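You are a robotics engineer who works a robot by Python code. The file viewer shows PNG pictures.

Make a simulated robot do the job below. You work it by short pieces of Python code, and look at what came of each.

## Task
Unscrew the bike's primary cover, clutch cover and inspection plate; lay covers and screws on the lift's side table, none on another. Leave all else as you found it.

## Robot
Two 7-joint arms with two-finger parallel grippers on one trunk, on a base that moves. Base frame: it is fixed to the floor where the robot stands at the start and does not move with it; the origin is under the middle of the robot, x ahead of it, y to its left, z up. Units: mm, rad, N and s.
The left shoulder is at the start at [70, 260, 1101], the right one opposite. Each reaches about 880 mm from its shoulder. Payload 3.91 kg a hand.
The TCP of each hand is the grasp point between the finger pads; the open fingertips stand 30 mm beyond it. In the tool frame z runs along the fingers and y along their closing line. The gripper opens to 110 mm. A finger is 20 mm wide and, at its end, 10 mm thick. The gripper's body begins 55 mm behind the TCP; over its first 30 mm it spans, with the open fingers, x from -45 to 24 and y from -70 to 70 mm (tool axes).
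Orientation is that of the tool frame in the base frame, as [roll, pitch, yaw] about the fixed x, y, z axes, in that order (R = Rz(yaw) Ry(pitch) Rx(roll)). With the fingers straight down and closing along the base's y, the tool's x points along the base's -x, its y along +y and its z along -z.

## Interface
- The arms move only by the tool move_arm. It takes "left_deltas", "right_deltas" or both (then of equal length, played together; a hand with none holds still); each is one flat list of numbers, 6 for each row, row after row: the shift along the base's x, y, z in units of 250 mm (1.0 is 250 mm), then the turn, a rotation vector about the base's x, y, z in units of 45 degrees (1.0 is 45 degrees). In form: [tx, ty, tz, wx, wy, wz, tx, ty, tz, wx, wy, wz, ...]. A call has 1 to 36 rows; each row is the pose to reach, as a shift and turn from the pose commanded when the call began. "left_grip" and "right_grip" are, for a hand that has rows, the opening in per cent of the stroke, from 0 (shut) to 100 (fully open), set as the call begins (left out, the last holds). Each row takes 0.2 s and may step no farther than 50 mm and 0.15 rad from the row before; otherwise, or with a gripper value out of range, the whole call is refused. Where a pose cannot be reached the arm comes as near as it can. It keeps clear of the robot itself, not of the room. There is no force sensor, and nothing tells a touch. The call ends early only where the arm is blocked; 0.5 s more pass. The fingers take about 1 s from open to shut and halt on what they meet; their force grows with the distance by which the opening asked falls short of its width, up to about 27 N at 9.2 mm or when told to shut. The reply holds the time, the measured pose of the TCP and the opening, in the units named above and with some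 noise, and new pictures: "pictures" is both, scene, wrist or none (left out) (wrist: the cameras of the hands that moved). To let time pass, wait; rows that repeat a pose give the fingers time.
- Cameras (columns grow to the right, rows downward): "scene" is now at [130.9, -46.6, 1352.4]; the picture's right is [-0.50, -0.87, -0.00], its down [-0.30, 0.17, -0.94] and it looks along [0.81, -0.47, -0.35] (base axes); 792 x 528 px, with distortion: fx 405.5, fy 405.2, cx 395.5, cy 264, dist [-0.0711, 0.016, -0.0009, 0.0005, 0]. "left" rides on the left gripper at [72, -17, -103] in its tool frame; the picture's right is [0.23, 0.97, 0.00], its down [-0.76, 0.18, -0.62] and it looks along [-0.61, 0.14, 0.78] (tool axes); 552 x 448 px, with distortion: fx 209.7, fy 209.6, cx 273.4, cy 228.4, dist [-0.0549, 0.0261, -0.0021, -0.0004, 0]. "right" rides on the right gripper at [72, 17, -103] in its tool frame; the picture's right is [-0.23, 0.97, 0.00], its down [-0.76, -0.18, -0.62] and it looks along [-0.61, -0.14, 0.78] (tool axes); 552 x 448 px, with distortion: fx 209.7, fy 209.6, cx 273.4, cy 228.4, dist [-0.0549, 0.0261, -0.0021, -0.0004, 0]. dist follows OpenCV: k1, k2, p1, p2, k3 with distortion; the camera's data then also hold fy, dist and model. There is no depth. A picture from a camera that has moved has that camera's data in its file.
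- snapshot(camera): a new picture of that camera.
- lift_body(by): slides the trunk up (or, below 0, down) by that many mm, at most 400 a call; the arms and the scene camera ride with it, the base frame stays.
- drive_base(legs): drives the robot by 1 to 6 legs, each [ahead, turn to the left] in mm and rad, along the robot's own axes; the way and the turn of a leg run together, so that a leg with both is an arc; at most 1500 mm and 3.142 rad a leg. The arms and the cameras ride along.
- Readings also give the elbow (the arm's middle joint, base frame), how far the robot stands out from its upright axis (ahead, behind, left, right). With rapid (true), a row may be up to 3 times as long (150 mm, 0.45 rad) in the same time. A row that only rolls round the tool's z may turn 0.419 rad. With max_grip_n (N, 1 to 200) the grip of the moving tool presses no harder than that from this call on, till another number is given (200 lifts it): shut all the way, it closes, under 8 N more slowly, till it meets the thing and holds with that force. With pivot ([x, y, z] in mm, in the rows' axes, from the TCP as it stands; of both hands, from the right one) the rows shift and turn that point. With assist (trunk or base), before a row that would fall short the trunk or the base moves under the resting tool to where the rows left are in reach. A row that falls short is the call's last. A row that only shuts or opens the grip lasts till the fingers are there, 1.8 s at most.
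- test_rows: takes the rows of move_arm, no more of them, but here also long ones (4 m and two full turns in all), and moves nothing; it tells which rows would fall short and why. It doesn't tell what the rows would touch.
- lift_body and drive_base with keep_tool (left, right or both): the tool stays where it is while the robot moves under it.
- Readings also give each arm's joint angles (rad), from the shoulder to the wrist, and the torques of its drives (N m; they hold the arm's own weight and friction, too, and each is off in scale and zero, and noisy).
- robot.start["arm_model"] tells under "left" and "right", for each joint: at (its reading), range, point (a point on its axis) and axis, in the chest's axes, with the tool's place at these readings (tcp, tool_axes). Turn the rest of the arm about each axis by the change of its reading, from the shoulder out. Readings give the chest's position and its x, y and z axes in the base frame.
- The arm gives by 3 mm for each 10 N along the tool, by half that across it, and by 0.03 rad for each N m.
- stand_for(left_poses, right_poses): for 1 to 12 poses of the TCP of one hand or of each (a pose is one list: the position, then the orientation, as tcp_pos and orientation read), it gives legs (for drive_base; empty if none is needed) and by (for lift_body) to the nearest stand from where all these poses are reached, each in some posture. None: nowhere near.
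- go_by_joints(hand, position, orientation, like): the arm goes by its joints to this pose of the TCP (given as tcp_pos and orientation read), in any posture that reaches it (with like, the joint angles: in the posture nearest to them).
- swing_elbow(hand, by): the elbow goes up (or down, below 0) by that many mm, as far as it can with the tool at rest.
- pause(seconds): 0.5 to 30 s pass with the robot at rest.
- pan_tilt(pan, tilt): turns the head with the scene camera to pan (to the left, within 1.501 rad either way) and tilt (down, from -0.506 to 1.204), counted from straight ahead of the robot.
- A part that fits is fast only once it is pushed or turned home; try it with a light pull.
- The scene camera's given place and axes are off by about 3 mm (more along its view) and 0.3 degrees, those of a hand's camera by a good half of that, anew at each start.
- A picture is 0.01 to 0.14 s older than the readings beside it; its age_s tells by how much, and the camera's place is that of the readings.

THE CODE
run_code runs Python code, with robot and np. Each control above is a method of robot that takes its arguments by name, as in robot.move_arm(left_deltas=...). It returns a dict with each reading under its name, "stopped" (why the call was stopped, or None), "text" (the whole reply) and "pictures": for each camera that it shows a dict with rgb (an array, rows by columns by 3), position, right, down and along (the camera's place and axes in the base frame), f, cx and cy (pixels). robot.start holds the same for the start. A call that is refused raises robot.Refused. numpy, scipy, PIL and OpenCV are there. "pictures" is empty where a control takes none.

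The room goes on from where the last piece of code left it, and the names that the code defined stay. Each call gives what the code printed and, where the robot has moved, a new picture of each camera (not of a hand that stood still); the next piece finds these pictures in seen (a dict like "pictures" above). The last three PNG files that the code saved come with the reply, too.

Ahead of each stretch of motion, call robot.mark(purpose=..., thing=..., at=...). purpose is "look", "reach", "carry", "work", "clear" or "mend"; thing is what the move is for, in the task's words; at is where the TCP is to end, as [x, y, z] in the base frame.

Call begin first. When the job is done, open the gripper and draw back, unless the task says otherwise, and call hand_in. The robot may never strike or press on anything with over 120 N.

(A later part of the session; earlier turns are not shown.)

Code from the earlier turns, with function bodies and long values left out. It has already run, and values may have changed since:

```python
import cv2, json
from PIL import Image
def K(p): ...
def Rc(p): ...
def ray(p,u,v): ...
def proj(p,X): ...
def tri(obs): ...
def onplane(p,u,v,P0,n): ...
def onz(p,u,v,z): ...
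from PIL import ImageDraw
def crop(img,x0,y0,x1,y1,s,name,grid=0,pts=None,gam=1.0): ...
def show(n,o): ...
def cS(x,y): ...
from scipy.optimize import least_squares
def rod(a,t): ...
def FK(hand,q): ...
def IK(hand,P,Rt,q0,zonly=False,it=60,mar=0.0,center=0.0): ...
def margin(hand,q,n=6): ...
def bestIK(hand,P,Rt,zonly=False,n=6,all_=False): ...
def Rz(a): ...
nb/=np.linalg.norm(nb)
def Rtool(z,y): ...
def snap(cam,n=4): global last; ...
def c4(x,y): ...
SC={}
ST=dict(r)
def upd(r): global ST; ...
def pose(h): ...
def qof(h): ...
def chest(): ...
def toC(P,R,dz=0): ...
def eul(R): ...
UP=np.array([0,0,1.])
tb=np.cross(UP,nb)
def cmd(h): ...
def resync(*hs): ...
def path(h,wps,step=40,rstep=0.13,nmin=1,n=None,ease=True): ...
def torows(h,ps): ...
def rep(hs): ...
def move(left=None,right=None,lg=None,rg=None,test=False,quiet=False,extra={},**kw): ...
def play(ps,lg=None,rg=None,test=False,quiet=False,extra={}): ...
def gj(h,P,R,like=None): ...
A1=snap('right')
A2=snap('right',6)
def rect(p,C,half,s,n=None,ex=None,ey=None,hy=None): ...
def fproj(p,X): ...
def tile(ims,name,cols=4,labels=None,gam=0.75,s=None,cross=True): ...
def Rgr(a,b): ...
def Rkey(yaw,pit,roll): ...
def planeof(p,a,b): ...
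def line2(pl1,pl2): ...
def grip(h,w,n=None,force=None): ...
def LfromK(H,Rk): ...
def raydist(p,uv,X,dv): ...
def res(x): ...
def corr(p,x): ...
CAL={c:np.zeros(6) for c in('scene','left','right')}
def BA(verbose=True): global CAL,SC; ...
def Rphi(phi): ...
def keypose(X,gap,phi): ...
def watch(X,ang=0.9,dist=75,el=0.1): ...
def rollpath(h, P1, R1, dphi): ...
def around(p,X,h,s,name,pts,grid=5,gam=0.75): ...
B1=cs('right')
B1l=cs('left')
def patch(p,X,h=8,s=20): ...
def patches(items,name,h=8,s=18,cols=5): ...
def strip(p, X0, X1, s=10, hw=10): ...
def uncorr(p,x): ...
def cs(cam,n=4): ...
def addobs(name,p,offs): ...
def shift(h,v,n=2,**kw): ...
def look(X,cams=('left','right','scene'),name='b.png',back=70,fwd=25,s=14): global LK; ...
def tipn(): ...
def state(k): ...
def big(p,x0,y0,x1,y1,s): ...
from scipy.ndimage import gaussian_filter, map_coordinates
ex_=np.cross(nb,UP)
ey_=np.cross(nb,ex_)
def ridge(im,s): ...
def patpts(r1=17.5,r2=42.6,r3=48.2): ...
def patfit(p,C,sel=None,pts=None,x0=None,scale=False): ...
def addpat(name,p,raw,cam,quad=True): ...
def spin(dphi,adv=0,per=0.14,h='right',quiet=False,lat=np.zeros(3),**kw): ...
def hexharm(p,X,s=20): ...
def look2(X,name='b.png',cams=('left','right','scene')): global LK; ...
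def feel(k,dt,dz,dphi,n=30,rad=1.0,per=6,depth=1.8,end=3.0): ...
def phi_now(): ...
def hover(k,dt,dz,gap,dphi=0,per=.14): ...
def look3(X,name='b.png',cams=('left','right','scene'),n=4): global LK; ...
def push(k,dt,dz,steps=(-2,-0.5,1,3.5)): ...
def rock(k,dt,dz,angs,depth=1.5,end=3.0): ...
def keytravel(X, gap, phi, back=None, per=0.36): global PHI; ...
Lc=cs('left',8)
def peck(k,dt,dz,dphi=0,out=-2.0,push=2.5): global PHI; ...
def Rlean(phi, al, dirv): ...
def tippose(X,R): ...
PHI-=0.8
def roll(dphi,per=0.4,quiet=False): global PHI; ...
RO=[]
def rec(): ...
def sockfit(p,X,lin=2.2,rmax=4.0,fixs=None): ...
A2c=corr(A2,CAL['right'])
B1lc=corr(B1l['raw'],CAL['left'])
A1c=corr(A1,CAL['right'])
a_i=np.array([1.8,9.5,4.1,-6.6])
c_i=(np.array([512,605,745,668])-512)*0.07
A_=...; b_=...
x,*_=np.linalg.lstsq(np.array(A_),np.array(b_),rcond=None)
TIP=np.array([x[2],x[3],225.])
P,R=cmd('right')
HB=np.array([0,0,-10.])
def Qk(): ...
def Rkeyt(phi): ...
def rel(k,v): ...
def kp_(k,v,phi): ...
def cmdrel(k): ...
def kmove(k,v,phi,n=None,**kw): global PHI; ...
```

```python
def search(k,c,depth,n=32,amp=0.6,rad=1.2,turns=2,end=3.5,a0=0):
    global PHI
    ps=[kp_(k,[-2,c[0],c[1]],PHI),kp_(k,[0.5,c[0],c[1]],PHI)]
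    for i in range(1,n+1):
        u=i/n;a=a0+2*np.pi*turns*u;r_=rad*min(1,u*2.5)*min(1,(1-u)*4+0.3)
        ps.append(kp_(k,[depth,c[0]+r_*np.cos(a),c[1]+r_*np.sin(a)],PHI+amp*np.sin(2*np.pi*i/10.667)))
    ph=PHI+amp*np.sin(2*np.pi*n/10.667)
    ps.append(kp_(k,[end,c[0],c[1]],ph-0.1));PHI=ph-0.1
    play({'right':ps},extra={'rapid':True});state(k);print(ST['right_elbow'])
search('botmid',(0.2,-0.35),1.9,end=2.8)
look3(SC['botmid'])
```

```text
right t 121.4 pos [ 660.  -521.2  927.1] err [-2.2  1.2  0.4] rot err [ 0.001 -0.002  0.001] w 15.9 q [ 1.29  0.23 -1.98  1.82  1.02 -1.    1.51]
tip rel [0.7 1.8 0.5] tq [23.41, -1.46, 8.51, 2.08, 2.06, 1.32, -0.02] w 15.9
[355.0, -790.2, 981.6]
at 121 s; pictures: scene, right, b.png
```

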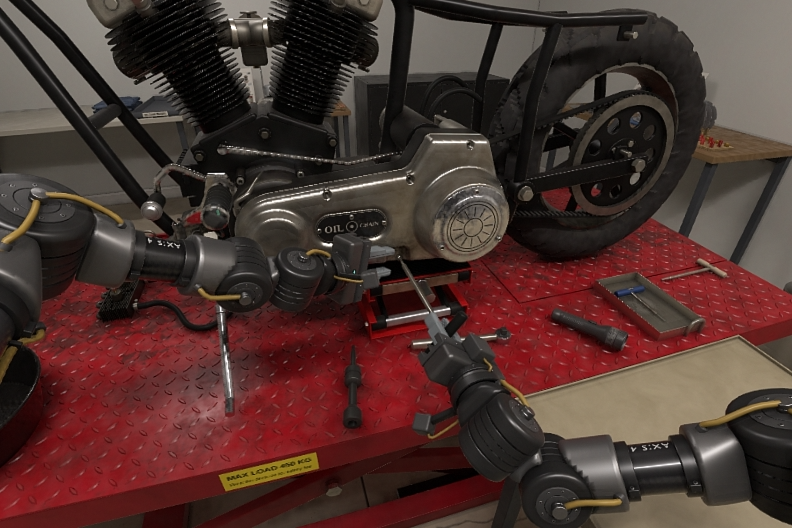

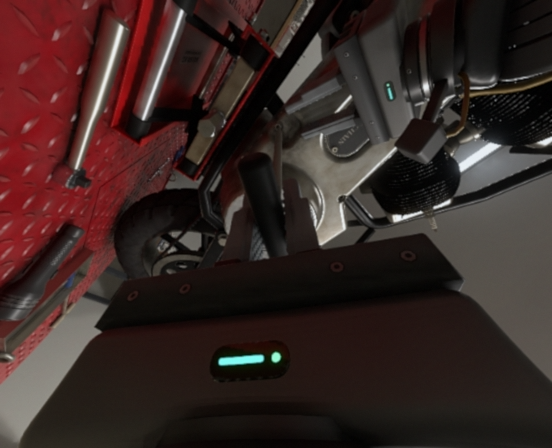

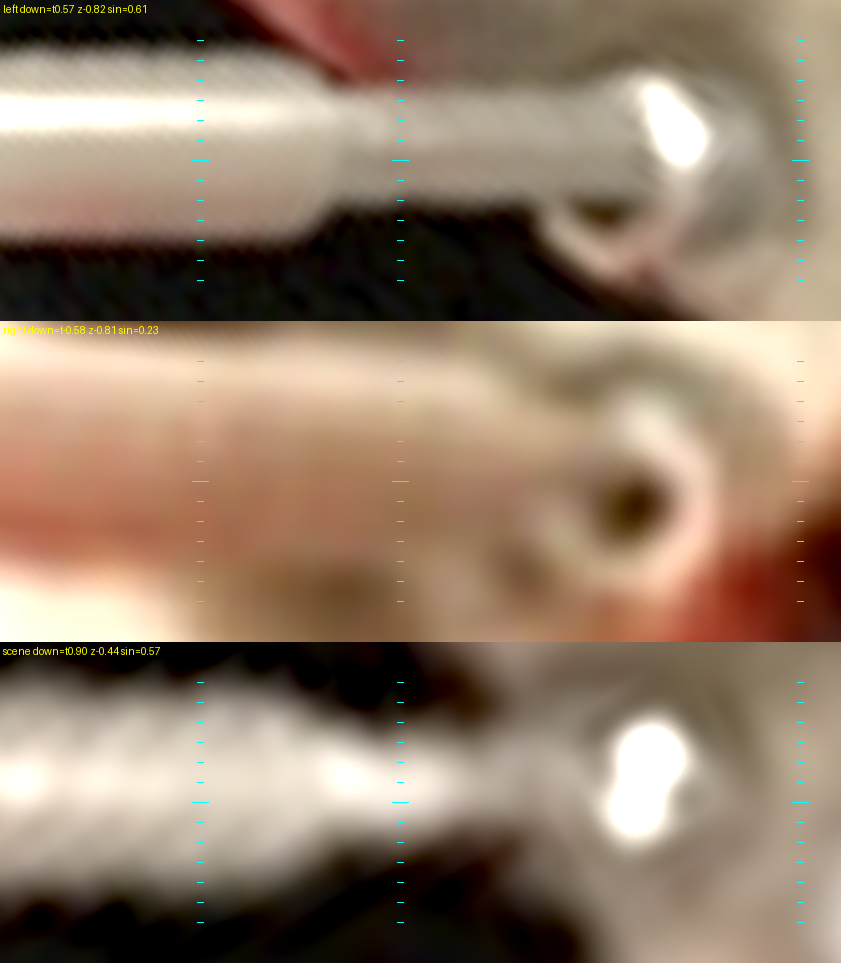

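```python
def appview(p,X,s=10,x0=-32,x1=14,hw=10):
    v=X-p['position'];sn=np.linalg.norm(np.cross(v/np.linalg.norm(v),nb))
    e=np.cross(nb,v);e/=np.linalg.norm(e);c=np.cross(e,nb);c*=-np.sign(c@v)
    g=np.arange(x0*s,x1*s+1)/s;g2=np.arange(-hw*s,hw*s+1)/s
    Y=X[None,None]+(g[None,:,None]/sn)*nb+g2[:,None,None]*e
    uv=fproj(p,Y.reshape(-1,3)).reshape(len(g2),len(g),2).astype(np.float32)
    return cv2.remap(p['rgb'].astype(np.float32),uv[...,0],uv[...,1],cv2.INTER_CUBIC).clip(0,255),e,c,sn
def subpeak(m):
    _,v,_,(x,y)=cv2.minMaxLoc(m);f=lambda a,b,c:0.5*(a-c)/(a-2*b+c)
    dx=f(*m[y,x-1:x+2]) if 0<x<m.shape[1]-1 else 0;dy=f(*m[y-1:y+2,x]) if 0<y<m.shape[0]-1 else 0
    return x+dx,y+dy,v
REF=appview(RO[1]['l'],SC['botmid'],x1=24,hw=16)[0].mean(2)
im=REF[160-45:160+45,320-45:320+45];w=np.clip(55-im,0,None)*(np.hypot(*np.meshgrid(np.arange(-45,45)-2,np.arange(-45,45)-6))<33)
sock=np.array([(w.sum(0)@np.arange(-45,45))/w.sum(),(w.sum(1)@np.arange(-45,45))/w.sum()])/10;print(sock)
def meas_bm(p):
    I,e,c,sn=appview(p,SC['botmid'],x1=24,hw=16);g=I.mean(2)
    x,y,v=subpeak(cv2.matchTemplate(np.sqrt(g[0:260,335:561]),np.sqrt(REF[30:230,365:531]),cv2.TM_CCOEFF_NORMED))
    so=sock+np.array([x-30,y-30])/10
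    m=np.clip((I.max(2)-22)/25,0,1)[90:235]
    wd=m.sum(0)/10;cen=((m*np.arange(90,235)[:,None]).sum(0)/m.sum(0)-160)/10
    xs=np.arange(20,110);pf=np.polyfit(xs,cen[xs],1)
    # lower silhouette step
    low=np.array([m[int(70+np.polyval(pf,i)*10):,i].sum() for i in range(60,240)])/10
    hi=np.median(low[:30]);lo=np.median(low[-25:]);xc=60+np.clip((low-lo)/(hi-lo),0,1).sum()
    a=np.median(cen[80:120])-so[1];al=(xc-320)/10-so[0]
    return a,al,round(v,2),e,c,sn
print(meas_bm(LK['left'])[:3])
```

```text
[0.454 0.621]
(np.float64(-1.2972208662359086), np.float64(-14.60023680407278), 0.95)
at 121 s; pictures: none, as the robot has not moved
```

```python
LOG=[]
def meas():
    p=cs('left',3);a,al,v,e,c,sn=meas_bm(p);cc=(al+15.75)/np.sqrt(1-sn*sn);off=e*a+c*cc
    LOG.append(dict(t=ST['time'],phi=PHI,a=a,c=cc,off=(off@tb,off[2]),tq=ST['right_joint torques'],cmd=cmdrel('botmid'),rd=(tipn()-SC['botmid'])@np.array([nb,tb,UP]).T,img=p))
    l=LOG[-1];print(f"phi {PHI:.2f} across {a:.2f} along {cc:.2f} off t {off@tb:.2f} z {off[2]:.2f} cmd {l['cmd'].round(1)} read {l['rd'].round(1)} j4 {l['tq'][3]} j7 {l['tq'][6]} v {v}")
    return a,cc,np.array([off@tb,off[2]])
def peck2(k,d,dphi=0,push=3.2,out=-2):
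    global PHI
    v=cmdrel(k);ps=[kp_(k,[out,v[1],v[2]],PHI)];t,z=v[1]+d[0],v[2]+d[1]
    n=max(1,int(np.ceil(abs(dphi)/.13)))
    ps+=[kp_(k,[out,t,z],PHI+dphi*i/n) for i in range(1,n+1)];PHI+=dphi
    ps+=[kp_(k,[x,t,z],PHI) for x in(-1,0.5,push)]
    return play({'right':ps},quiet=True)
a,cc,off=meas()
done=False;first=True
for ph in range(3):
    for tr in range(3):
        peck2('botmid',-off*0.8,0 if (tr or first) else -0.2);first=False
        a,cc,off=meas()
        if cc>1.2 and abs(a)<0.6: done=True;break
        if np.linalg.norm(off)<0.4: break
    if done: break
look3(SC['botmid'])
```

```text
phi 3.80 across -1.31 along 1.48 off t 0.47 z 1.92 cmd [ 2.8  0.2 -0.4] read [0.7 1.8 0.5] j4 2.08 j7 -0.02 v 0.95
phi 3.80 across 0.81 along -0.10 off t 0.38 z -0.72 cmd [ 3.2 -0.2 -1.9] read [ 1.4  0.3 -3.6] j4 2.62 j7 0.04 v 0.97
phi 3.80 across -0.68 along -1.25 off t -1.41 z -0.16 cmd [ 3.2 -0.5 -1.3] read [ 1.9 -0.8 -0. ] j4 2.14 j7 0.06 v 0.96
phi 3.80 across 0.14 along 0.45 off t 0.45 z 0.15 cmd [ 3.2  0.7 -1.2] read [ 1.9 -0.6 -1.5] j4 2.13 j7 0.02 v 0.97
phi 3.60 across -0.06 along 0.04 off t -0.00 z 0.08 cmd [ 3.2  0.3 -1.3] read [ 0.7  0.1 -2.4] j4 3.0 j7 0.07 v 0.96
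phi 3.40 across 0.23 along 1.59 off t 1.43 z 0.72 cmd [ 3.2  0.3 -1.4] read [ 1.6  0.8 -1.4] j4 1.54 j7 0.07 v 0.96
at 128 s; pictures: scene, right, b.png
```

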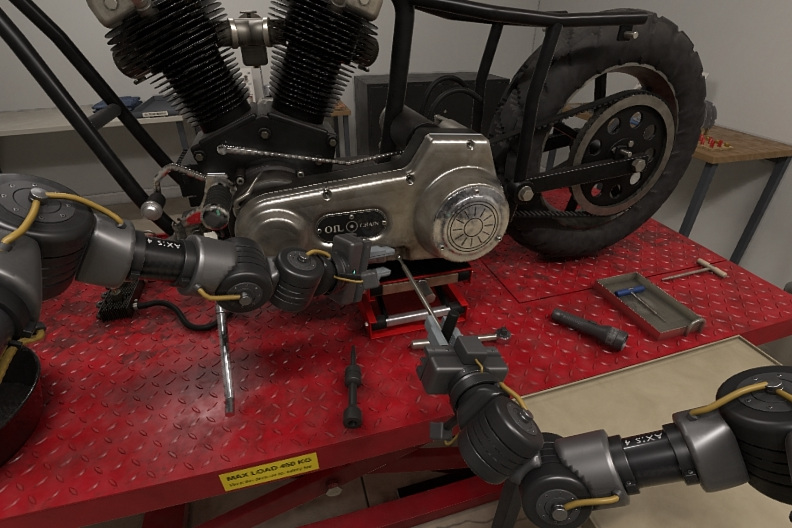

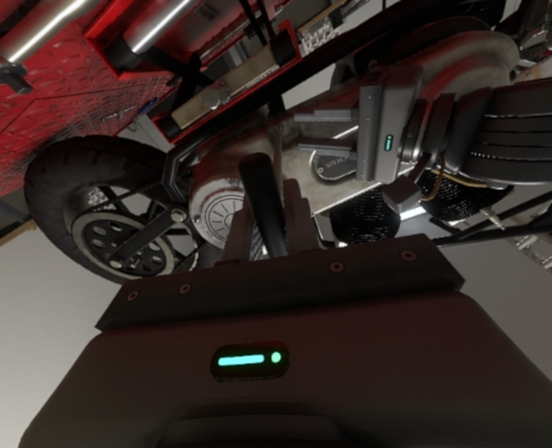

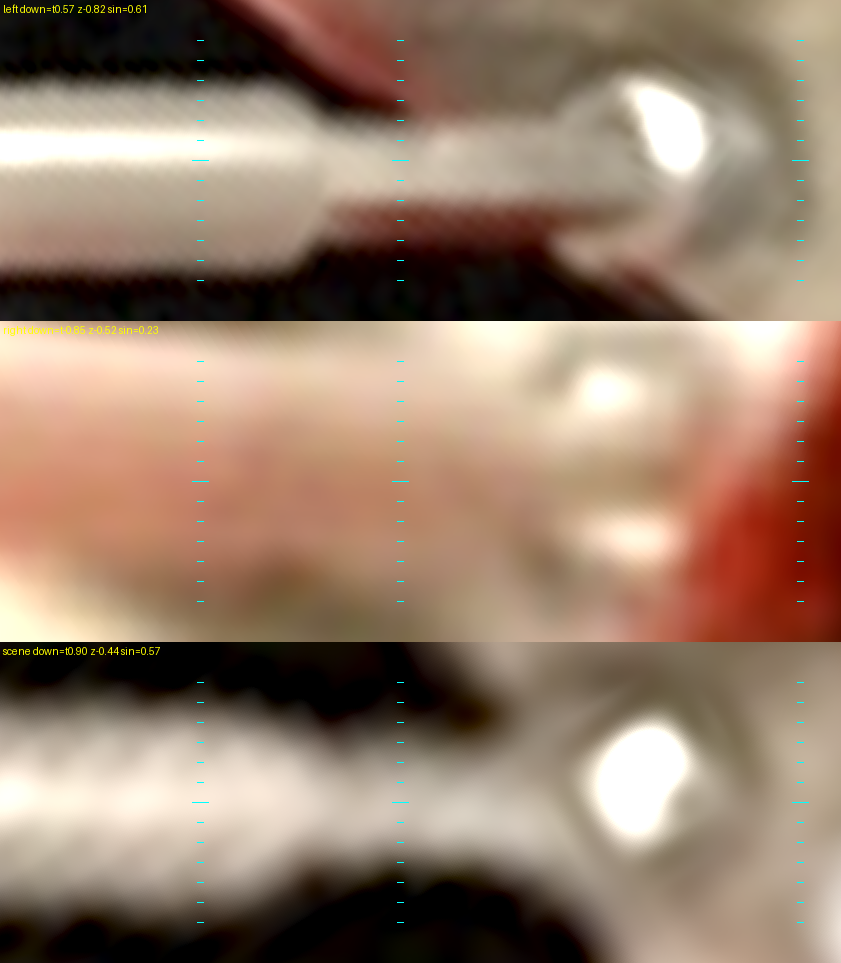

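```python
v=cmdrel('botmid')
play({'right':[kp_('botmid',[4.2,v[1],v[2]],PHI),kp_('botmid',[5,v[1],v[2]],PHI-0.08),kp_('botmid',[5,v[1],v[2]],PHI-0.16),kp_('botmid',[5,v[1],v[2]],PHI-0.24)]});PHI-=0.24
meas();look3(SC['botmid'])
```

```text
right t 129.2 pos [ 661.1 -521.9  925.7] err [-3.3  0.2 -0.2] rot err [ 0.001 -0.001 -0.001] w 15.9 q [ 1.36  0.18 -2.12  1.8   1.14 -1.03  0.91]
phi 3.16 across -0.17 along 1.39 off t 1.03 z 0.95 cmd [ 5.   0.3 -1.4] read [ 1.7  0.6 -1.4] j4 0.91 j7 0.01 v 0.95
at 129 s; pictures: scene, right, b.png
```

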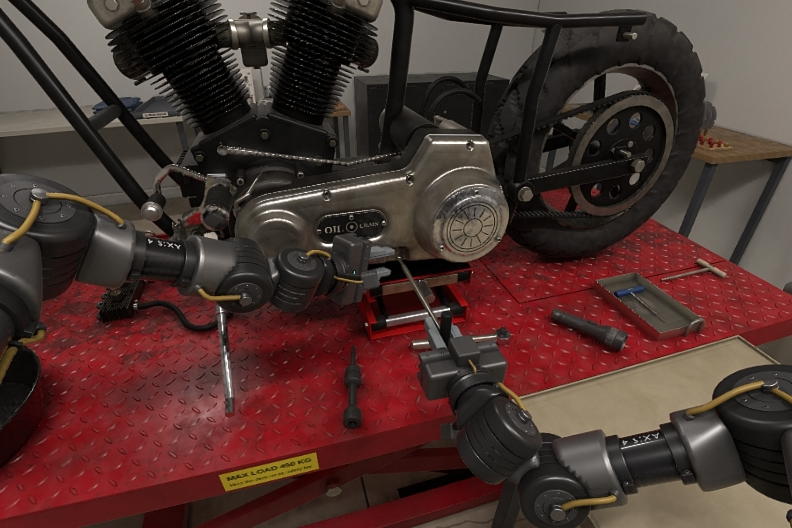

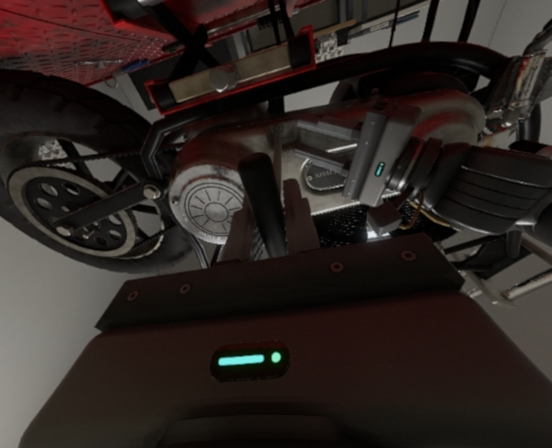

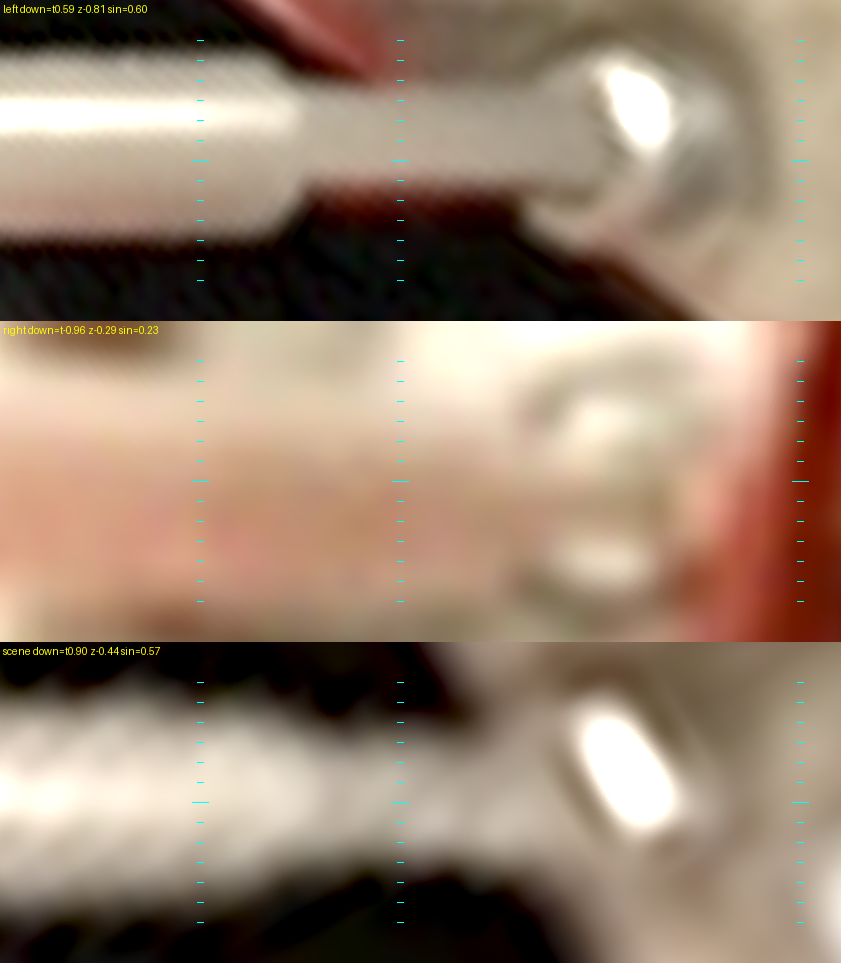

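```python
outs=[]
for i in range(4):
    v=cmdrel('botmid');play({'right':[kp_('botmid',v,PHI-0.08*j) for j in(1,2,3)]},quiet=True);PHI-=0.24
    a,cc,off=meas();print(ST['right_gripper_width'])
    look3(SC['botmid'],name='t.png',cams=('left','right'));outs.append(np.array(Image.open('t.png'))[:,250:800])
    if abs(ST['right_joint torques'][6])>0.2 or abs(a)>0.9 or abs(cc-1.3)>0.9: break
Image.fromarray(np.hstack(outs)).resize((int(550*len(outs)*.7),int(642*.7))).save('b.png')
```

```text
phi 2.92 across -0.30 along 0.92 off t 0.57 z 0.78 cmd [ 5.   0.3 -1.4] read [ 1.7  0.5 -1.7] j4 0.94 j7 0.03 v 0.96
15.9
phi 2.68 across -0.38 along 0.08 off t -0.16 z 0.36 cmd [ 5.   0.3 -1.4] read [ 1.7  0.4 -2.1] j4 0.0 j7 0.01 v 0.96
15.9
at 131 s; pictures: scene, right, t.png, b.png
```

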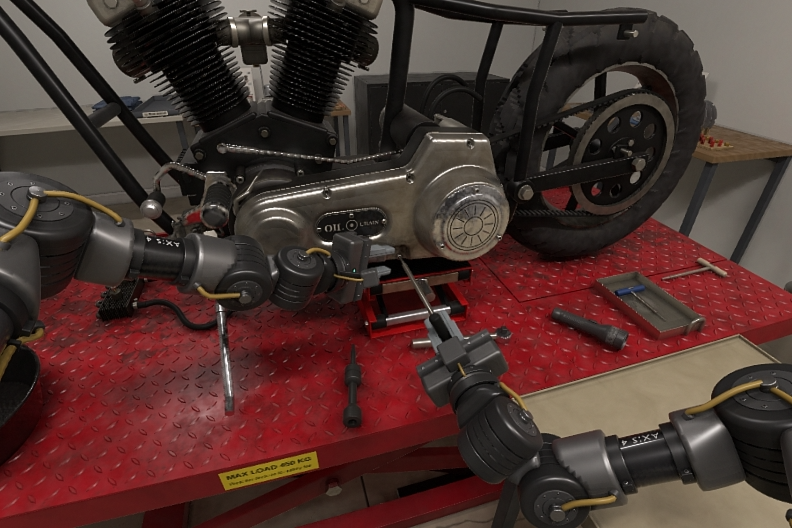

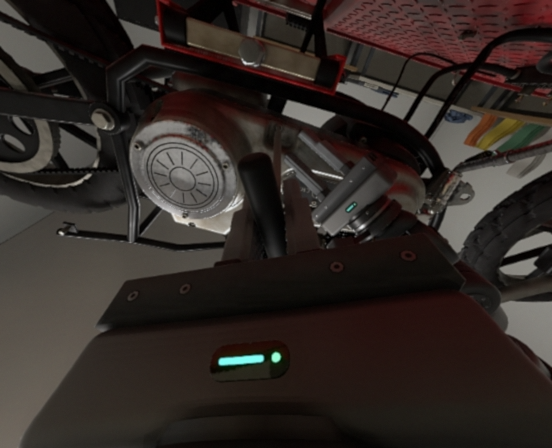

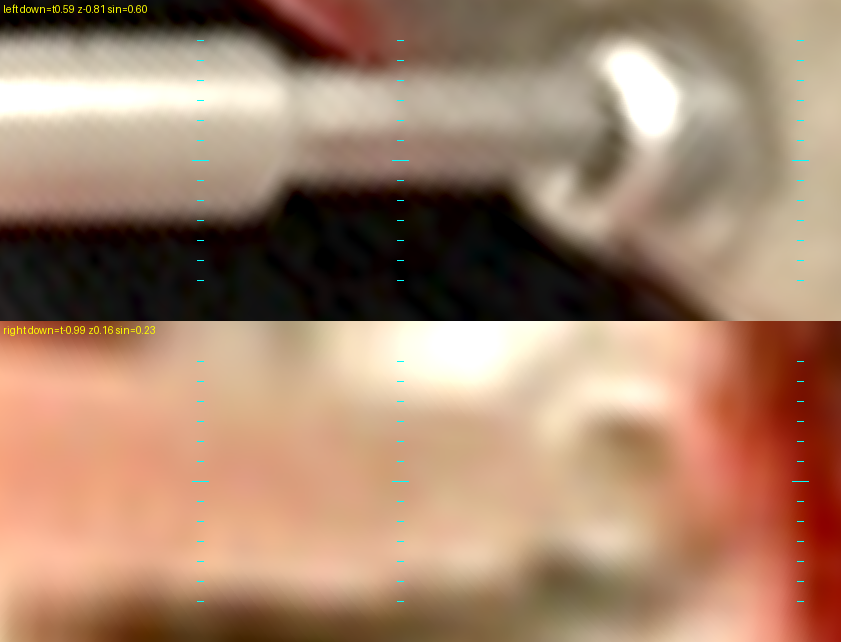

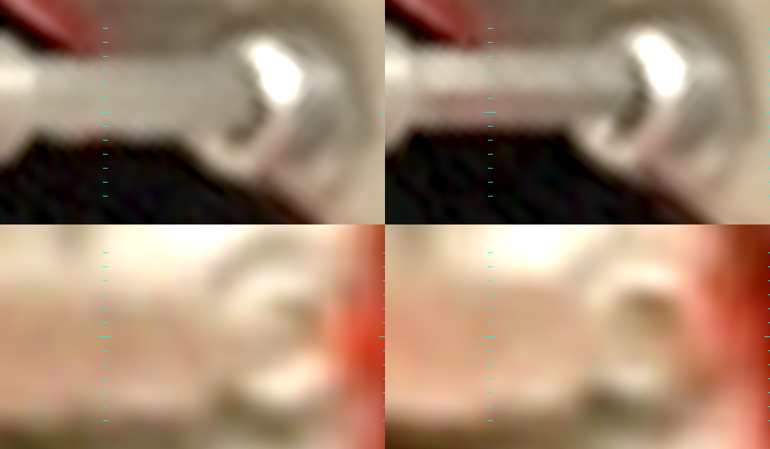

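```python
def lin(im): return (im.mean(2)/255.)
imgs=[('Lc89',Lc),('RO0',RO[0]['l']),('RO1',RO[1]['l']),('RO3',RO[3]['l'])]+[(f"{l['t']}",l['img']) for l in LOG]
ref=None
for n_,p in imgs:
    g=appview(p,SC['botmid'],x0=-10,x1=40,hw=30)[0].mean(2)
    if ref is None: ref=g
    T=ref[30:330,200:470];x,y,v=subpeak(cv2.matchTemplate(np.sqrt(g[0:360,170:500]),np.sqrt(T),cv2.TM_CCOEFF_NORMED))
    w=np.clip(g[250:330,100:180]-130,0,None);hx=(w.sum(0)@np.arange(80))/w.sum();hy=(w.sum(1)@np.arange(80))/w.sum()
    print(n_,round((hx-(x-30))/10,2),round((hy-(y-30))/10,2),round(v,3))
Image.fromarray((255*(appview(LOG[-1]['img'],SC['botmid'],x0=-10,x1=40,hw=30)[0]/255)**.6).astype(np.uint8)).save('a.png')
```

```text
Lc89 3.35 3.76 1.0
RO0 3.25 4.37 0.995
RO1 3.11 3.94 0.999
RO3 3.05 3.67 0.996
121.4 3.2 4.52 0.993
122.6 3.19 4.5 0.993
123.8 3.19 4.1 0.996
125.0 3.2 3.87 0.997
126.5 3.21 4.07 0.996
128.0 3.19 4.1 0.996
129.2 3.34 4.71 0.991
130.1 3.25 4.57 0.993
131.2 3.15 4.53 0.993
at 131 s; pictures: a.png
```

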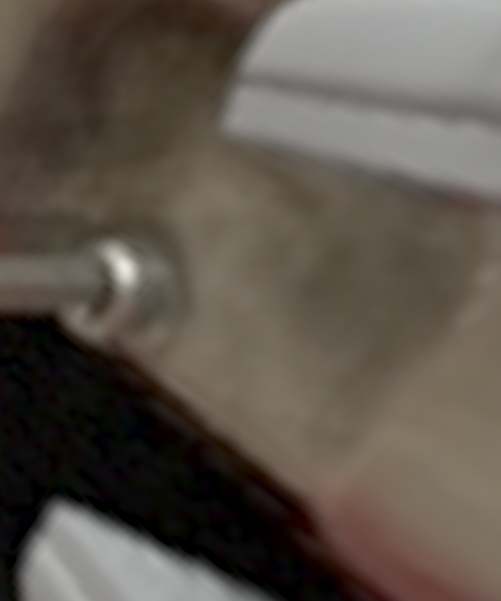

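```python
def rectf(p,C,half,s):
    g=np.arange(-half*s,half*s+1)/s
    X=np.array(C)[None,None]+g[None,:,None]*ex_+g[:,None,None]*ey_
    uv=fproj(p,X.reshape(-1,3)).reshape(len(g),len(g),2).astype(np.float32)
    L_=((p['rgb'].astype(np.float32)/255)**2.2).mean(2)
    return cv2.remap(L_,uv[...,0],uv[...,1],cv2.INTER_LANCZOS4)
import matplotlib; matplotlib.use('Agg'); import matplotlib.pyplot as plt
items=[('plR',Lc,(-1.35,.06)),('dT',A2c,(0,-.1)),('rear',A2c,(-.06,.34)),('topcorner',B1lc,(-.13,-.35)),('botmid',RO[1]['l'],(-.7,.1)),('dL',B1lc,(0.3,-.1))]
fig,ax=plt.subplots(2,6,figsize=(18,7))
for i,(k,p,c) in enumerate(items):
    im=rectf(p,SC[k]+c[0]*ex_+c[1]*ey_,7,20)
    a=np.linspace(0,2*np.pi,120,endpoint=False);rr=np.arange(0,6.5,.05)
    pol=map_coordinates(im,[(np.outer(np.sin(a),rr)+7)*20,(np.outer(np.cos(a),rr)+7)*20],order=1)
    m=np.median(pol,0);ax[1,i].plot(rr,m);ax[1,i].grid();pk=m[:95].max();h=(pk+m[:20].mean())/2
    ax[1,i].set_title(f"{k} half at r={rr[np.argmax(m>h)]:.2f} peak {rr[m[:95].argmax()]:.2f}")
    ax[0,i].imshow(im,extent=[-7,7,7,-7],cmap='gray',vmin=0,vmax=pk*1.5)
    for r_ in(2.1,2.63,3.15): ax[0,i].add_patch(plt.Circle((0,0),r_,fill=False,color='c',lw=.4))
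plt.tight_layout();plt.savefig('a.png',dpi=85);plt.close()
```

```text
Traceback (most recent call last):
  File "code81", line 8, in <module>
    import matplotlib; matplotlib.use('Agg'); import matplotlib.pyplot as plt
    ^^^^^^^^^^^^^^^^^
ModuleNotFoundError: No module named 'matplotlib'
at 131 s; pictures: none, as the robot has not moved
```

```python
items=[('plR',Lc,(-1.35,.06)),('dT',A2c,(0,-.1)),('rear',A2c,(-.06,.34)),('topcorner',B1lc,(-.13,-.35)),('botmid',RO[1]['l'],(-.7,.1)),('dL',B1lc,(0.3,-.1))]
T=Image.new('RGB',(3*481,2*481));d=ImageDraw.Draw(T)
for i,(k,p,c) in enumerate(items):
    s=40;im=rectf(p,SC[k]+c[0]*ex_+c[1]*ey_,6,s)
    a=np.linspace(0,2*np.pi,120,endpoint=False);rr=np.arange(0,5.9,.05)
    pol=map_coordinates(im,[(np.outer(np.sin(a),rr)+6)*s,(np.outer(np.cos(a),rr)+6)*s],order=1)
    m=np.median(pol,0);pk=m[:95].max();h=(pk+m[:20].mean())/2
    print(k,'half at r',rr[np.argmax(m>h)].round(2),'peak',rr[m[:95].argmax()].round(2),(m[::10]/pk).round(2))
    x,y=(i%3)*481,(i//3)*481;T.paste(Image.fromarray((np.clip(im/pk/1.5,0,1)*255).astype(np.uint8)),(x,y))
    for r_ in(2.1,2.63,3.15): d.ellipse([x+240-r_*s,y+240-r_*s,x+240+r_*s,y+240+r_*s],outline=(0,160,160))
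    d.text((x+3,y+3),k,fill=(255,255,0))
T.save('a.png')
```

```text
plR half at r 1.95 peak 2.8 [0.   0.02 0.01 0.15 0.59 0.95 0.97 0.77 0.42 0.19 0.11 0.1 ]
dT half at r 3.05 peak 3.8 [0.02 0.01 0.01 0.02 0.03 0.16 0.48 0.95 0.87 0.51 0.38 0.34]
rear half at r 2.7 peak 3.4 [0.05 0.05 0.05 0.05 0.12 0.41 0.77 1.   0.8  0.53 0.37 0.33]
topcorner half at r 2.65 peak 3.65 [0.04 0.04 0.04 0.04 0.12 0.42 0.8  0.98 0.92 0.73 0.45 0.35]
botmid half at r 2.65 peak 3.7 [0.02 0.03 0.05 0.03 0.12 0.42 0.79 0.95 0.96 0.73 0.39 0.26]
dL half at r 2.8 peak 3.75 [0.03 0.05 0.04 0.03 0.09 0.31 0.67 0.97 0.95 0.82 0.65 0.49]
at 131 s; pictures: a.png
```

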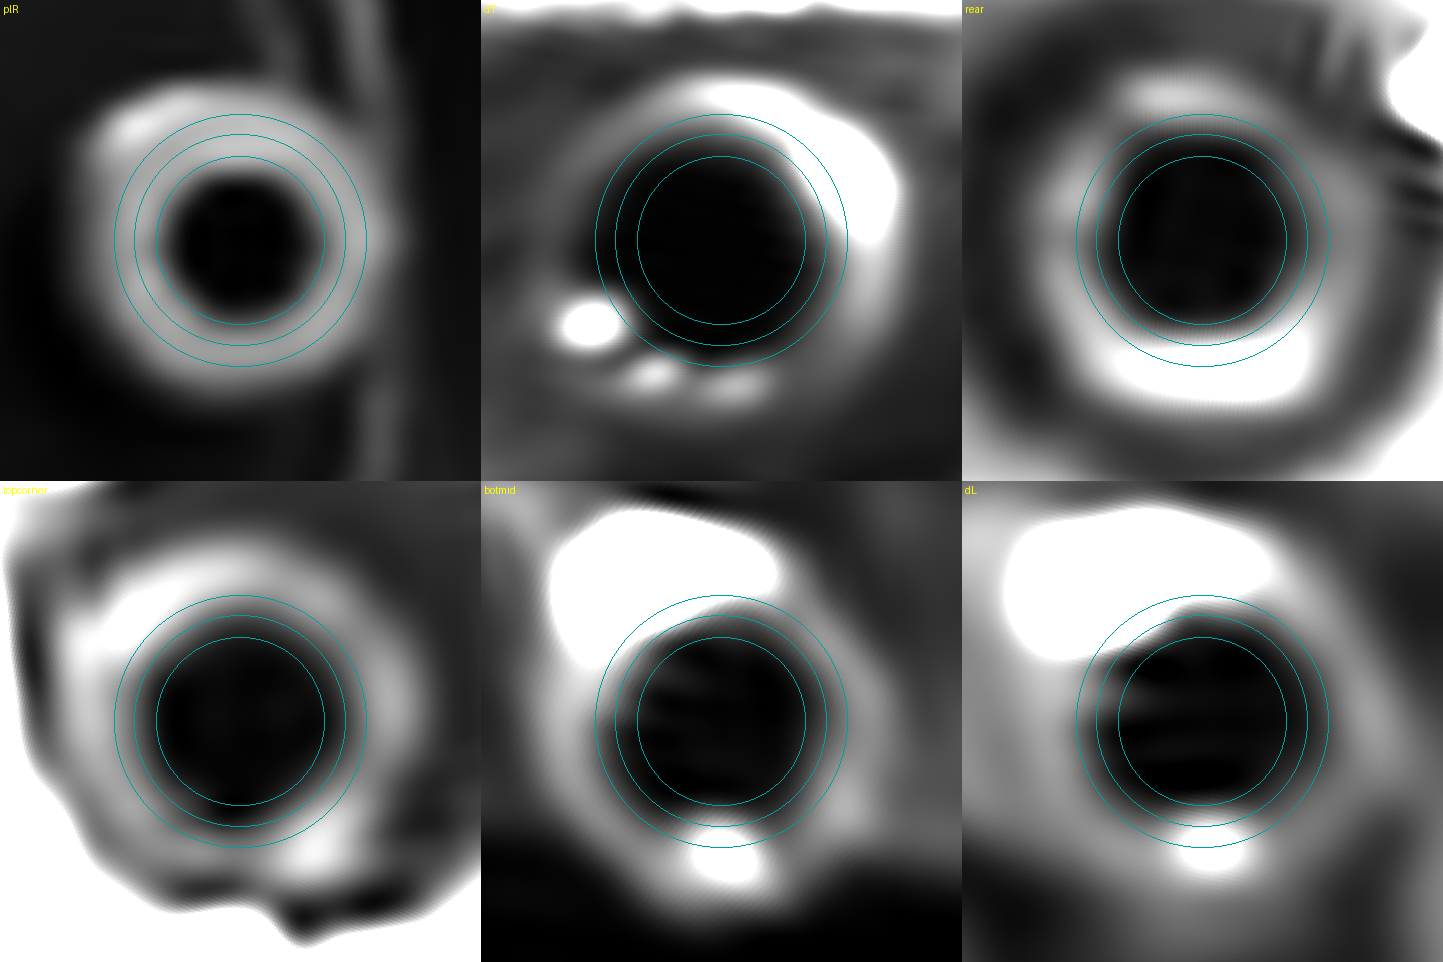

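```python
Z0=15.75-1.25*0.8
def meas():
    p=cs('left',3);a,al,v,e,c,sn=meas_bm(p);cc=(al+Z0)/np.sqrt(1-sn*sn);off=e*a+c*cc
    LOG.append(dict(t=ST['time'],phi=PHI,a=a,c=cc,off=(off@tb,off[2]),tq=ST['right_joint torques'],cmd=cmdrel('botmid'),rd=(tipn()-SC['botmid'])@np.array([nb,tb,UP]).T,img=p))
    l=LOG[-1];print(f"phi {PHI:.2f} across {a:.2f} along {cc:.2f} off t {off@tb:.2f} z {off[2]:.2f} cmd {l['cmd'].round(1)} read {l['rd'].round(1)} j4 {l['tq'][3]} j7 {l['tq'][6]} w {ST['right_gripper_width']}")
    return a,cc,np.array([off@tb,off[2]])
a,cc,off=meas()
peck2('botmid',-off*0.5,0.14,push=4);a,cc,off=meas()
for i in range(2):
    if np.linalg.norm(off)>0.6 and not(cc>1.5 and abs(a)<.5): peck2('botmid',-off*0.7,0,push=4);a,cc,off=meas()
for i in range(5):
    if abs(ST['right_joint torques'][6])>0.2 or (cc>1.5 and abs(a)<.5): break
    v=cmdrel('botmid')+np.r_[0,-off*0.6];play({'right':[kp_('botmid',v,PHI-0.04*j) for j in(1,2,3)]},quiet=True);PHI-=0.12
    a,cc,off=meas()
look3(SC['botmid'])
```

```text
phi 2.68 across -0.39 along -1.16 off t -1.17 z -0.36 cmd [ 5.   0.3 -1.4] read [ 1.7  0.4 -2.1] j4 0.0 j7 0.01 w 15.9
phi 2.82 across -0.55 along -1.15 off t -1.26 z -0.20 cmd [ 4.   0.9 -1.2] read [ 1.7  0.7 -1.4] j4 2.13 j7 0.03 w 15.9
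phi 2.82 across -0.05 along -0.07 off t -0.09 z 0.01 cmd [ 4.   1.8 -1. ] read [ 2.   1.7 -2.3] j4 1.85 j7 0.04 w 15.9
phi 2.70 across -0.28 along 0.08 off t -0.10 z 0.28 cmd [ 4.   1.8 -1. ] read [ 2.   1.2 -2.2] j4 1.95 j7 -0.01 w 15.9
phi 2.58 across -0.59 along 1.32 off t 0.75 z 1.24 cmd [ 4.   1.9 -1.2] read [ 0.8  0.8 -1.3] j4 1.0 j7 0.03 w 15.9
phi 2.46 across -0.64 along 0.98 off t 0.44 z 1.08 cmd [ 4.   1.4 -1.9] read [1.5 0.  0.8] j4 1.34 j7 -0.06 w 15.9
phi 2.34 across -0.86 along 0.52 off t -0.07 z 1.00 cmd [ 4.   1.2 -2.6] read [ 0.7  1.7 -2.6] j4 1.22 j7 0.05 w 15.9
phi 2.22 across -0.86 along 0.09 off t -0.42 z 0.76 cmd [ 4.   1.2 -3.2] read [ 1.9  1.6 -2.5] j4 1.51 j7 0.04 w 15.9
at 139 s; pictures: scene, right, b.png
```

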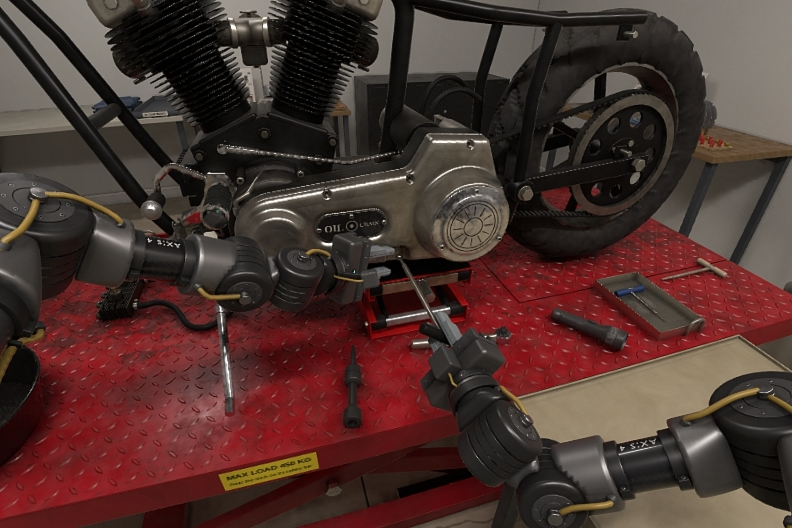

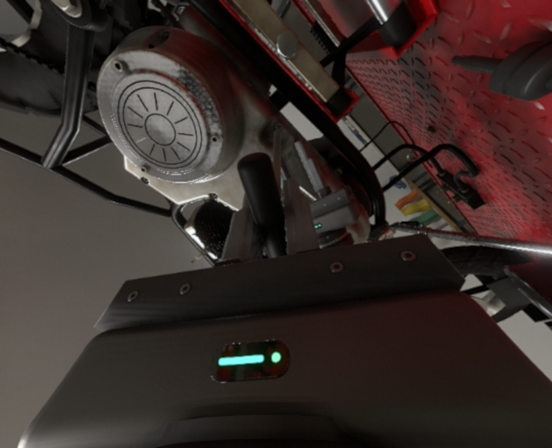

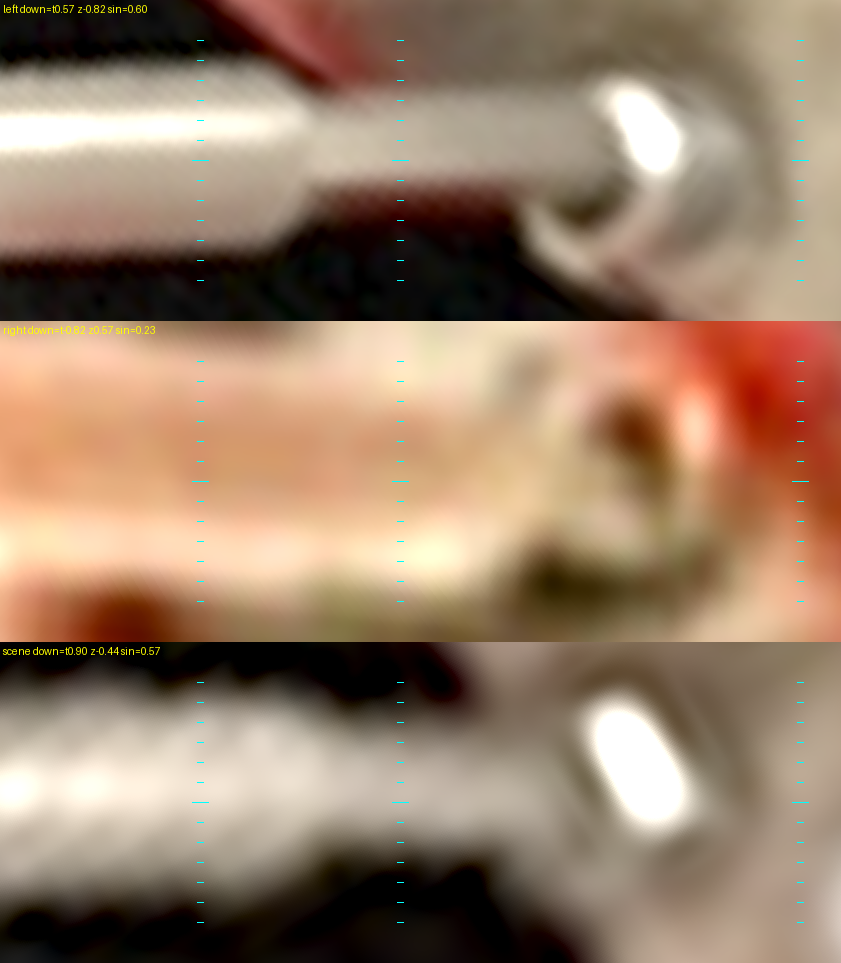

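```python
peck2('botmid',np.array([0.2,0.6]),0,push=3.5);a,cc,off=meas()
for i in range(3):
    if np.linalg.norm(off)>0.45: peck2('botmid',-off*0.7,0,push=3.5);a,cc,off=meas()
v=cmdrel('botmid')
play({'right':[kp_('botmid',[x,v[1]+0.25*(x-3.5),v[2]],PHI) for x in(5,6.5,8,9.5)]});a,cc,off=meas()
look3(SC['botmid'])
```

```text
phi 2.22 across 0.31 along 0.24 off t 0.37 z -0.11 cmd [ 3.5  1.4 -2.6] read [ 1.9  1.2 -3.5] j4 2.58 j7 0.06 w 15.9
right t 141.2 pos [ 661.2 -518.   924.4] err [-7.4  1.  -0.5] rot err [-0.002 -0.001 -0.001] w 15.9 q [ 1.3   0.19 -2.06  1.78  1.14 -0.96 -0.09]
phi 2.22 across 0.28 along 0.57 off t 0.63 z 0.10 cmd [ 9.5  2.9 -2.6] read [ 2.2  4.4 -3. ] j4 -1.86 j7 0.04 w 15.9
at 141 s; pictures: scene, b.png
```

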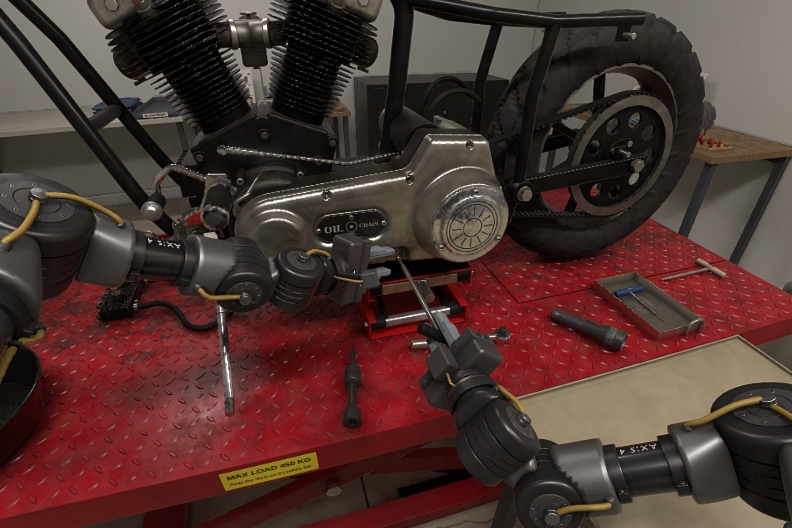

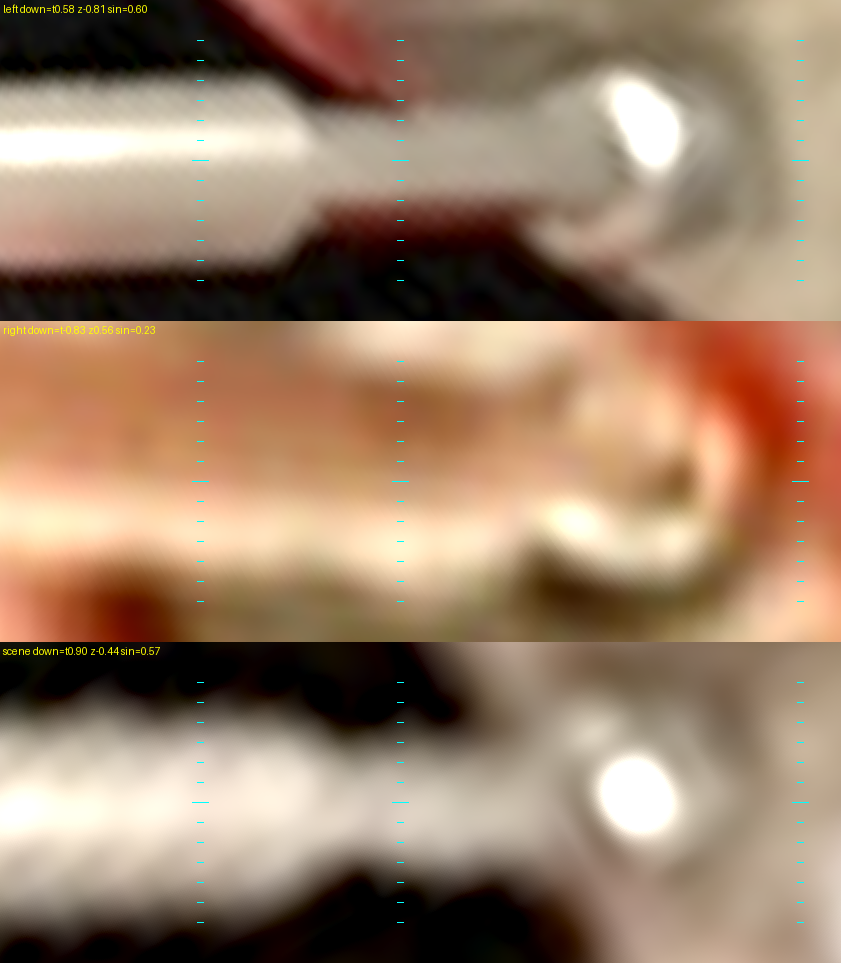

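```python
for i in range(6):
    v=cmdrel('botmid')+np.r_[0,-off*0.7];play({'right':[kp_('botmid',v,PHI-0.06*j) for j in(1,2,3)]},quiet=True);PHI-=0.18
    a,cc,off=meas()
    if abs(ST['right_joint torques'][6])>0.2 or np.linalg.norm(off)>2: break
look3(SC['botmid'])
```

```text
phi 2.04 across 0.08 along 0.20 off t 0.21 z 0.06 cmd [ 9.5  2.5 -2.7] read [ 2.3  4.6 -2.6] j4 -2.28 j7 0.02 w 15.9
phi 1.86 across 0.12 along -0.08 off t 0.00 z -0.15 cmd [ 9.5  2.3 -2.7] read [ 2.4  4.7 -3.4] j4 -2.12 j7 0.02 w 15.9
phi 1.68 across -0.09 along -0.09 off t -0.13 z 0.02 cmd [ 9.5  2.3 -2.6] read [ 2.5  4.3 -2.6] j4 -2.23 j7 0.03 w 15.9
phi 1.50 across 0.15 along -1.88 off t -1.45 z -1.20 cmd [ 9.5  2.4 -2.6] read [ 1.9  4.6 -2.1] j4 -2.25 j7 0.01 w 15.9
phi 1.32 across -0.06 along 0.27 off t 0.18 z 0.21 cmd [ 9.5  3.4 -1.8] read [ 2.   4.3 -1.7] j4 -2.26 j7 0.03 w 15.9
phi 1.14 across -0.34 along -0.42 off t -0.54 z 0.04 cmd [ 9.5  3.3 -1.9] read [ 1.9  4.8 -1.3] j4 -2.06 j7 0.01 w 15.9
at 148 s; pictures: scene, right, b.png
```

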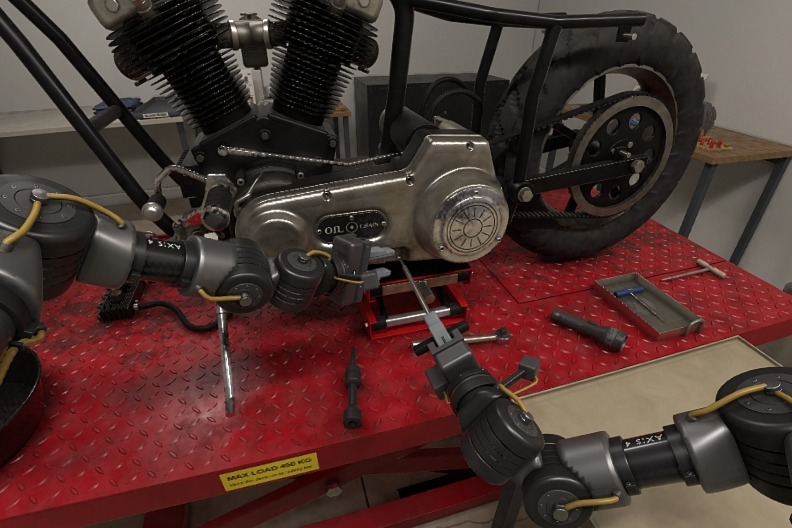

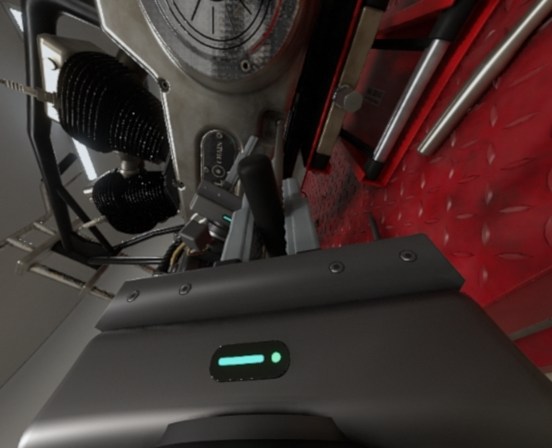

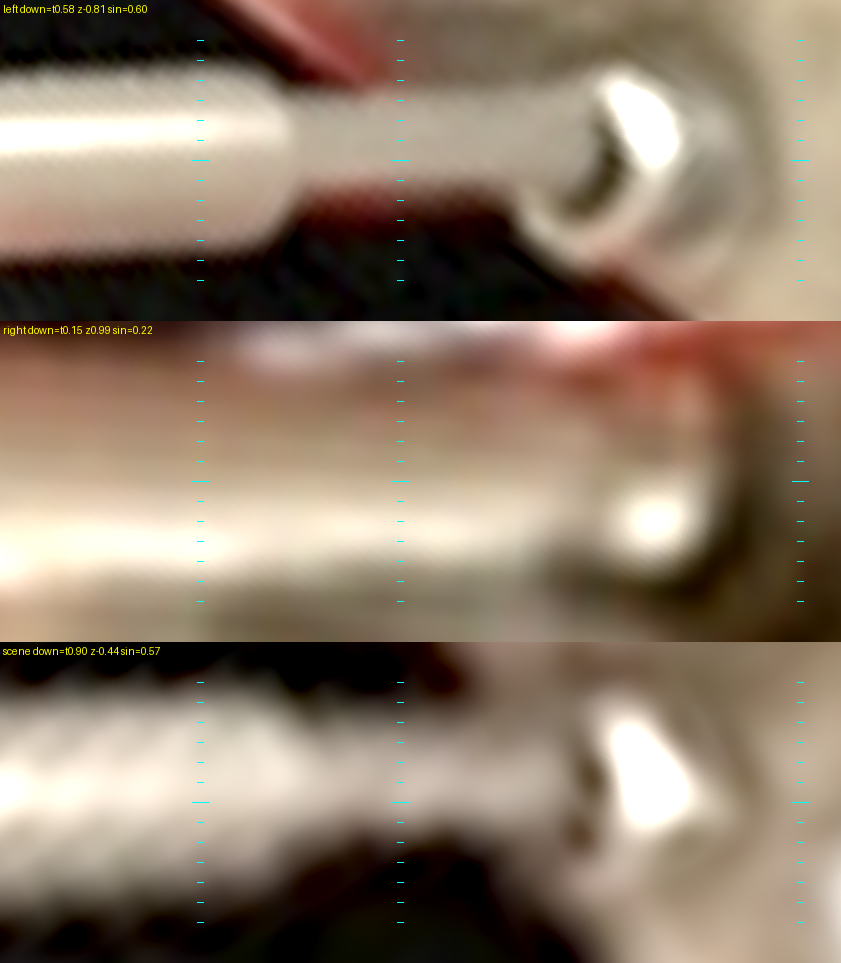

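```python
def g32(p): return np.sqrt(p['rgb'].astype(np.float32).mean(2))
ref=Lc;G0=g32(ref)
u0,v0=fproj(ref,SC['botmid'])[0]
def shift_at(G,x0,y0,x1,y1):
    T=cv2.resize(G0[y0:y1,x0:x1],None,fx=6,fy=6,interpolation=cv2.INTER_CUBIC);I=cv2.resize(G[y0-4:y1+4,x0-4:x1+4],None,fx=6,fy=6,interpolation=cv2.INTER_CUBIC)
    x,y,v=subpeak(cv2.matchTemplate(I,T,cv2.TM_CCOEFF_NORMED));return np.array([x/6-4,y/6-4])
crop(ref,200,100,340,240,7,'a.png',10,gam=.6)
for n_,p in [('RO0',RO[0]['l']),('RO1',RO[1]['l'])]+[(f"{l['t']} {l['phi']:.2f}",l['img']) for l in LOG[::2]]+[('now',LK['left'])]:
    G=g32(p);print(n_,'head',shift_at(G,263,177,276,185).round(2),'recess',shift_at(G,232,145,268,172).round(2),'below',shift_at(G,255,190,286,215).round(2),'plR',shift_at(G,140,192,175,235).round(2))
```

```text
RO0 head [0.42 0.26] recess [0.46 0.25] below [0.44 0.06] plR [0.57 0.22]
RO1 head [ 0.22 -0.05] recess [0.22 0.09] below [ 0.16 -0.22] plR [0.38 0.05]
121.4 3.80 head [0.78 0.48] recess [1.   0.26] below [0.77 0.08] plR [1.09 0.06]
123.8 3.80 head [0.39 0.26] recess [0.55 0.13] below [ 0.29 -0.42] plR [ 0.5  -0.04]
126.5 3.60 head [0.32 0.14] recess [0.46 0.06] below [ 0.24 -0.38] plR [ 0.46 -0.03]
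129.2 3.16 head [0.95 0.89] recess [1.34 1.01] below [0.98 0.7 ] plR [2.11 0.85]
131.2 2.68 head [0.78 0.68] recess [1.07 0.63] below [0.82 0.36] plR [1.53 0.33]
132.6 2.82 head [0.45 0.31] recess [0.61 0.21] below [ 0.41 -0.23] plR [0.62 0.01]
135.0 2.70 head [0.57 0.3 ] recess [0.7  0.24] below [0.62 0.22] plR [0.87 0.13]
136.8 2.46 head [0.69 0.54] recess [0.89 0.44] below [0.73 0.31] plR [1.06 0.25]
138.8 2.22 head [0.75 0.57] recess [1.   0.56] below [0.71 0.2 ] plR [1.14 0.28]
141.2 2.22 head [1.48 1.75] recess [1.95 1.96] below [1.39 1.22] plR [3.75 1.74]
143.1 1.86 head [1.62 1.48] recess [2.05 1.71] below [1.44 1.08] plR [3.75 1.25]
145.2 1.50 head [1.5  1.18] recess [1.99 1.4 ] below [1.34 0.52] plR [3.52 0.96]
147.5 1.14 head [0.98 1.11] recess [1.44 1.23] below [0.96 0.83] plR [2.83 0.84]
now head [0.99 1.11] recess [1.44 1.21] below [0.98 0.82] plR [2.83 0.84]
at 148 s; pictures: a.png
```

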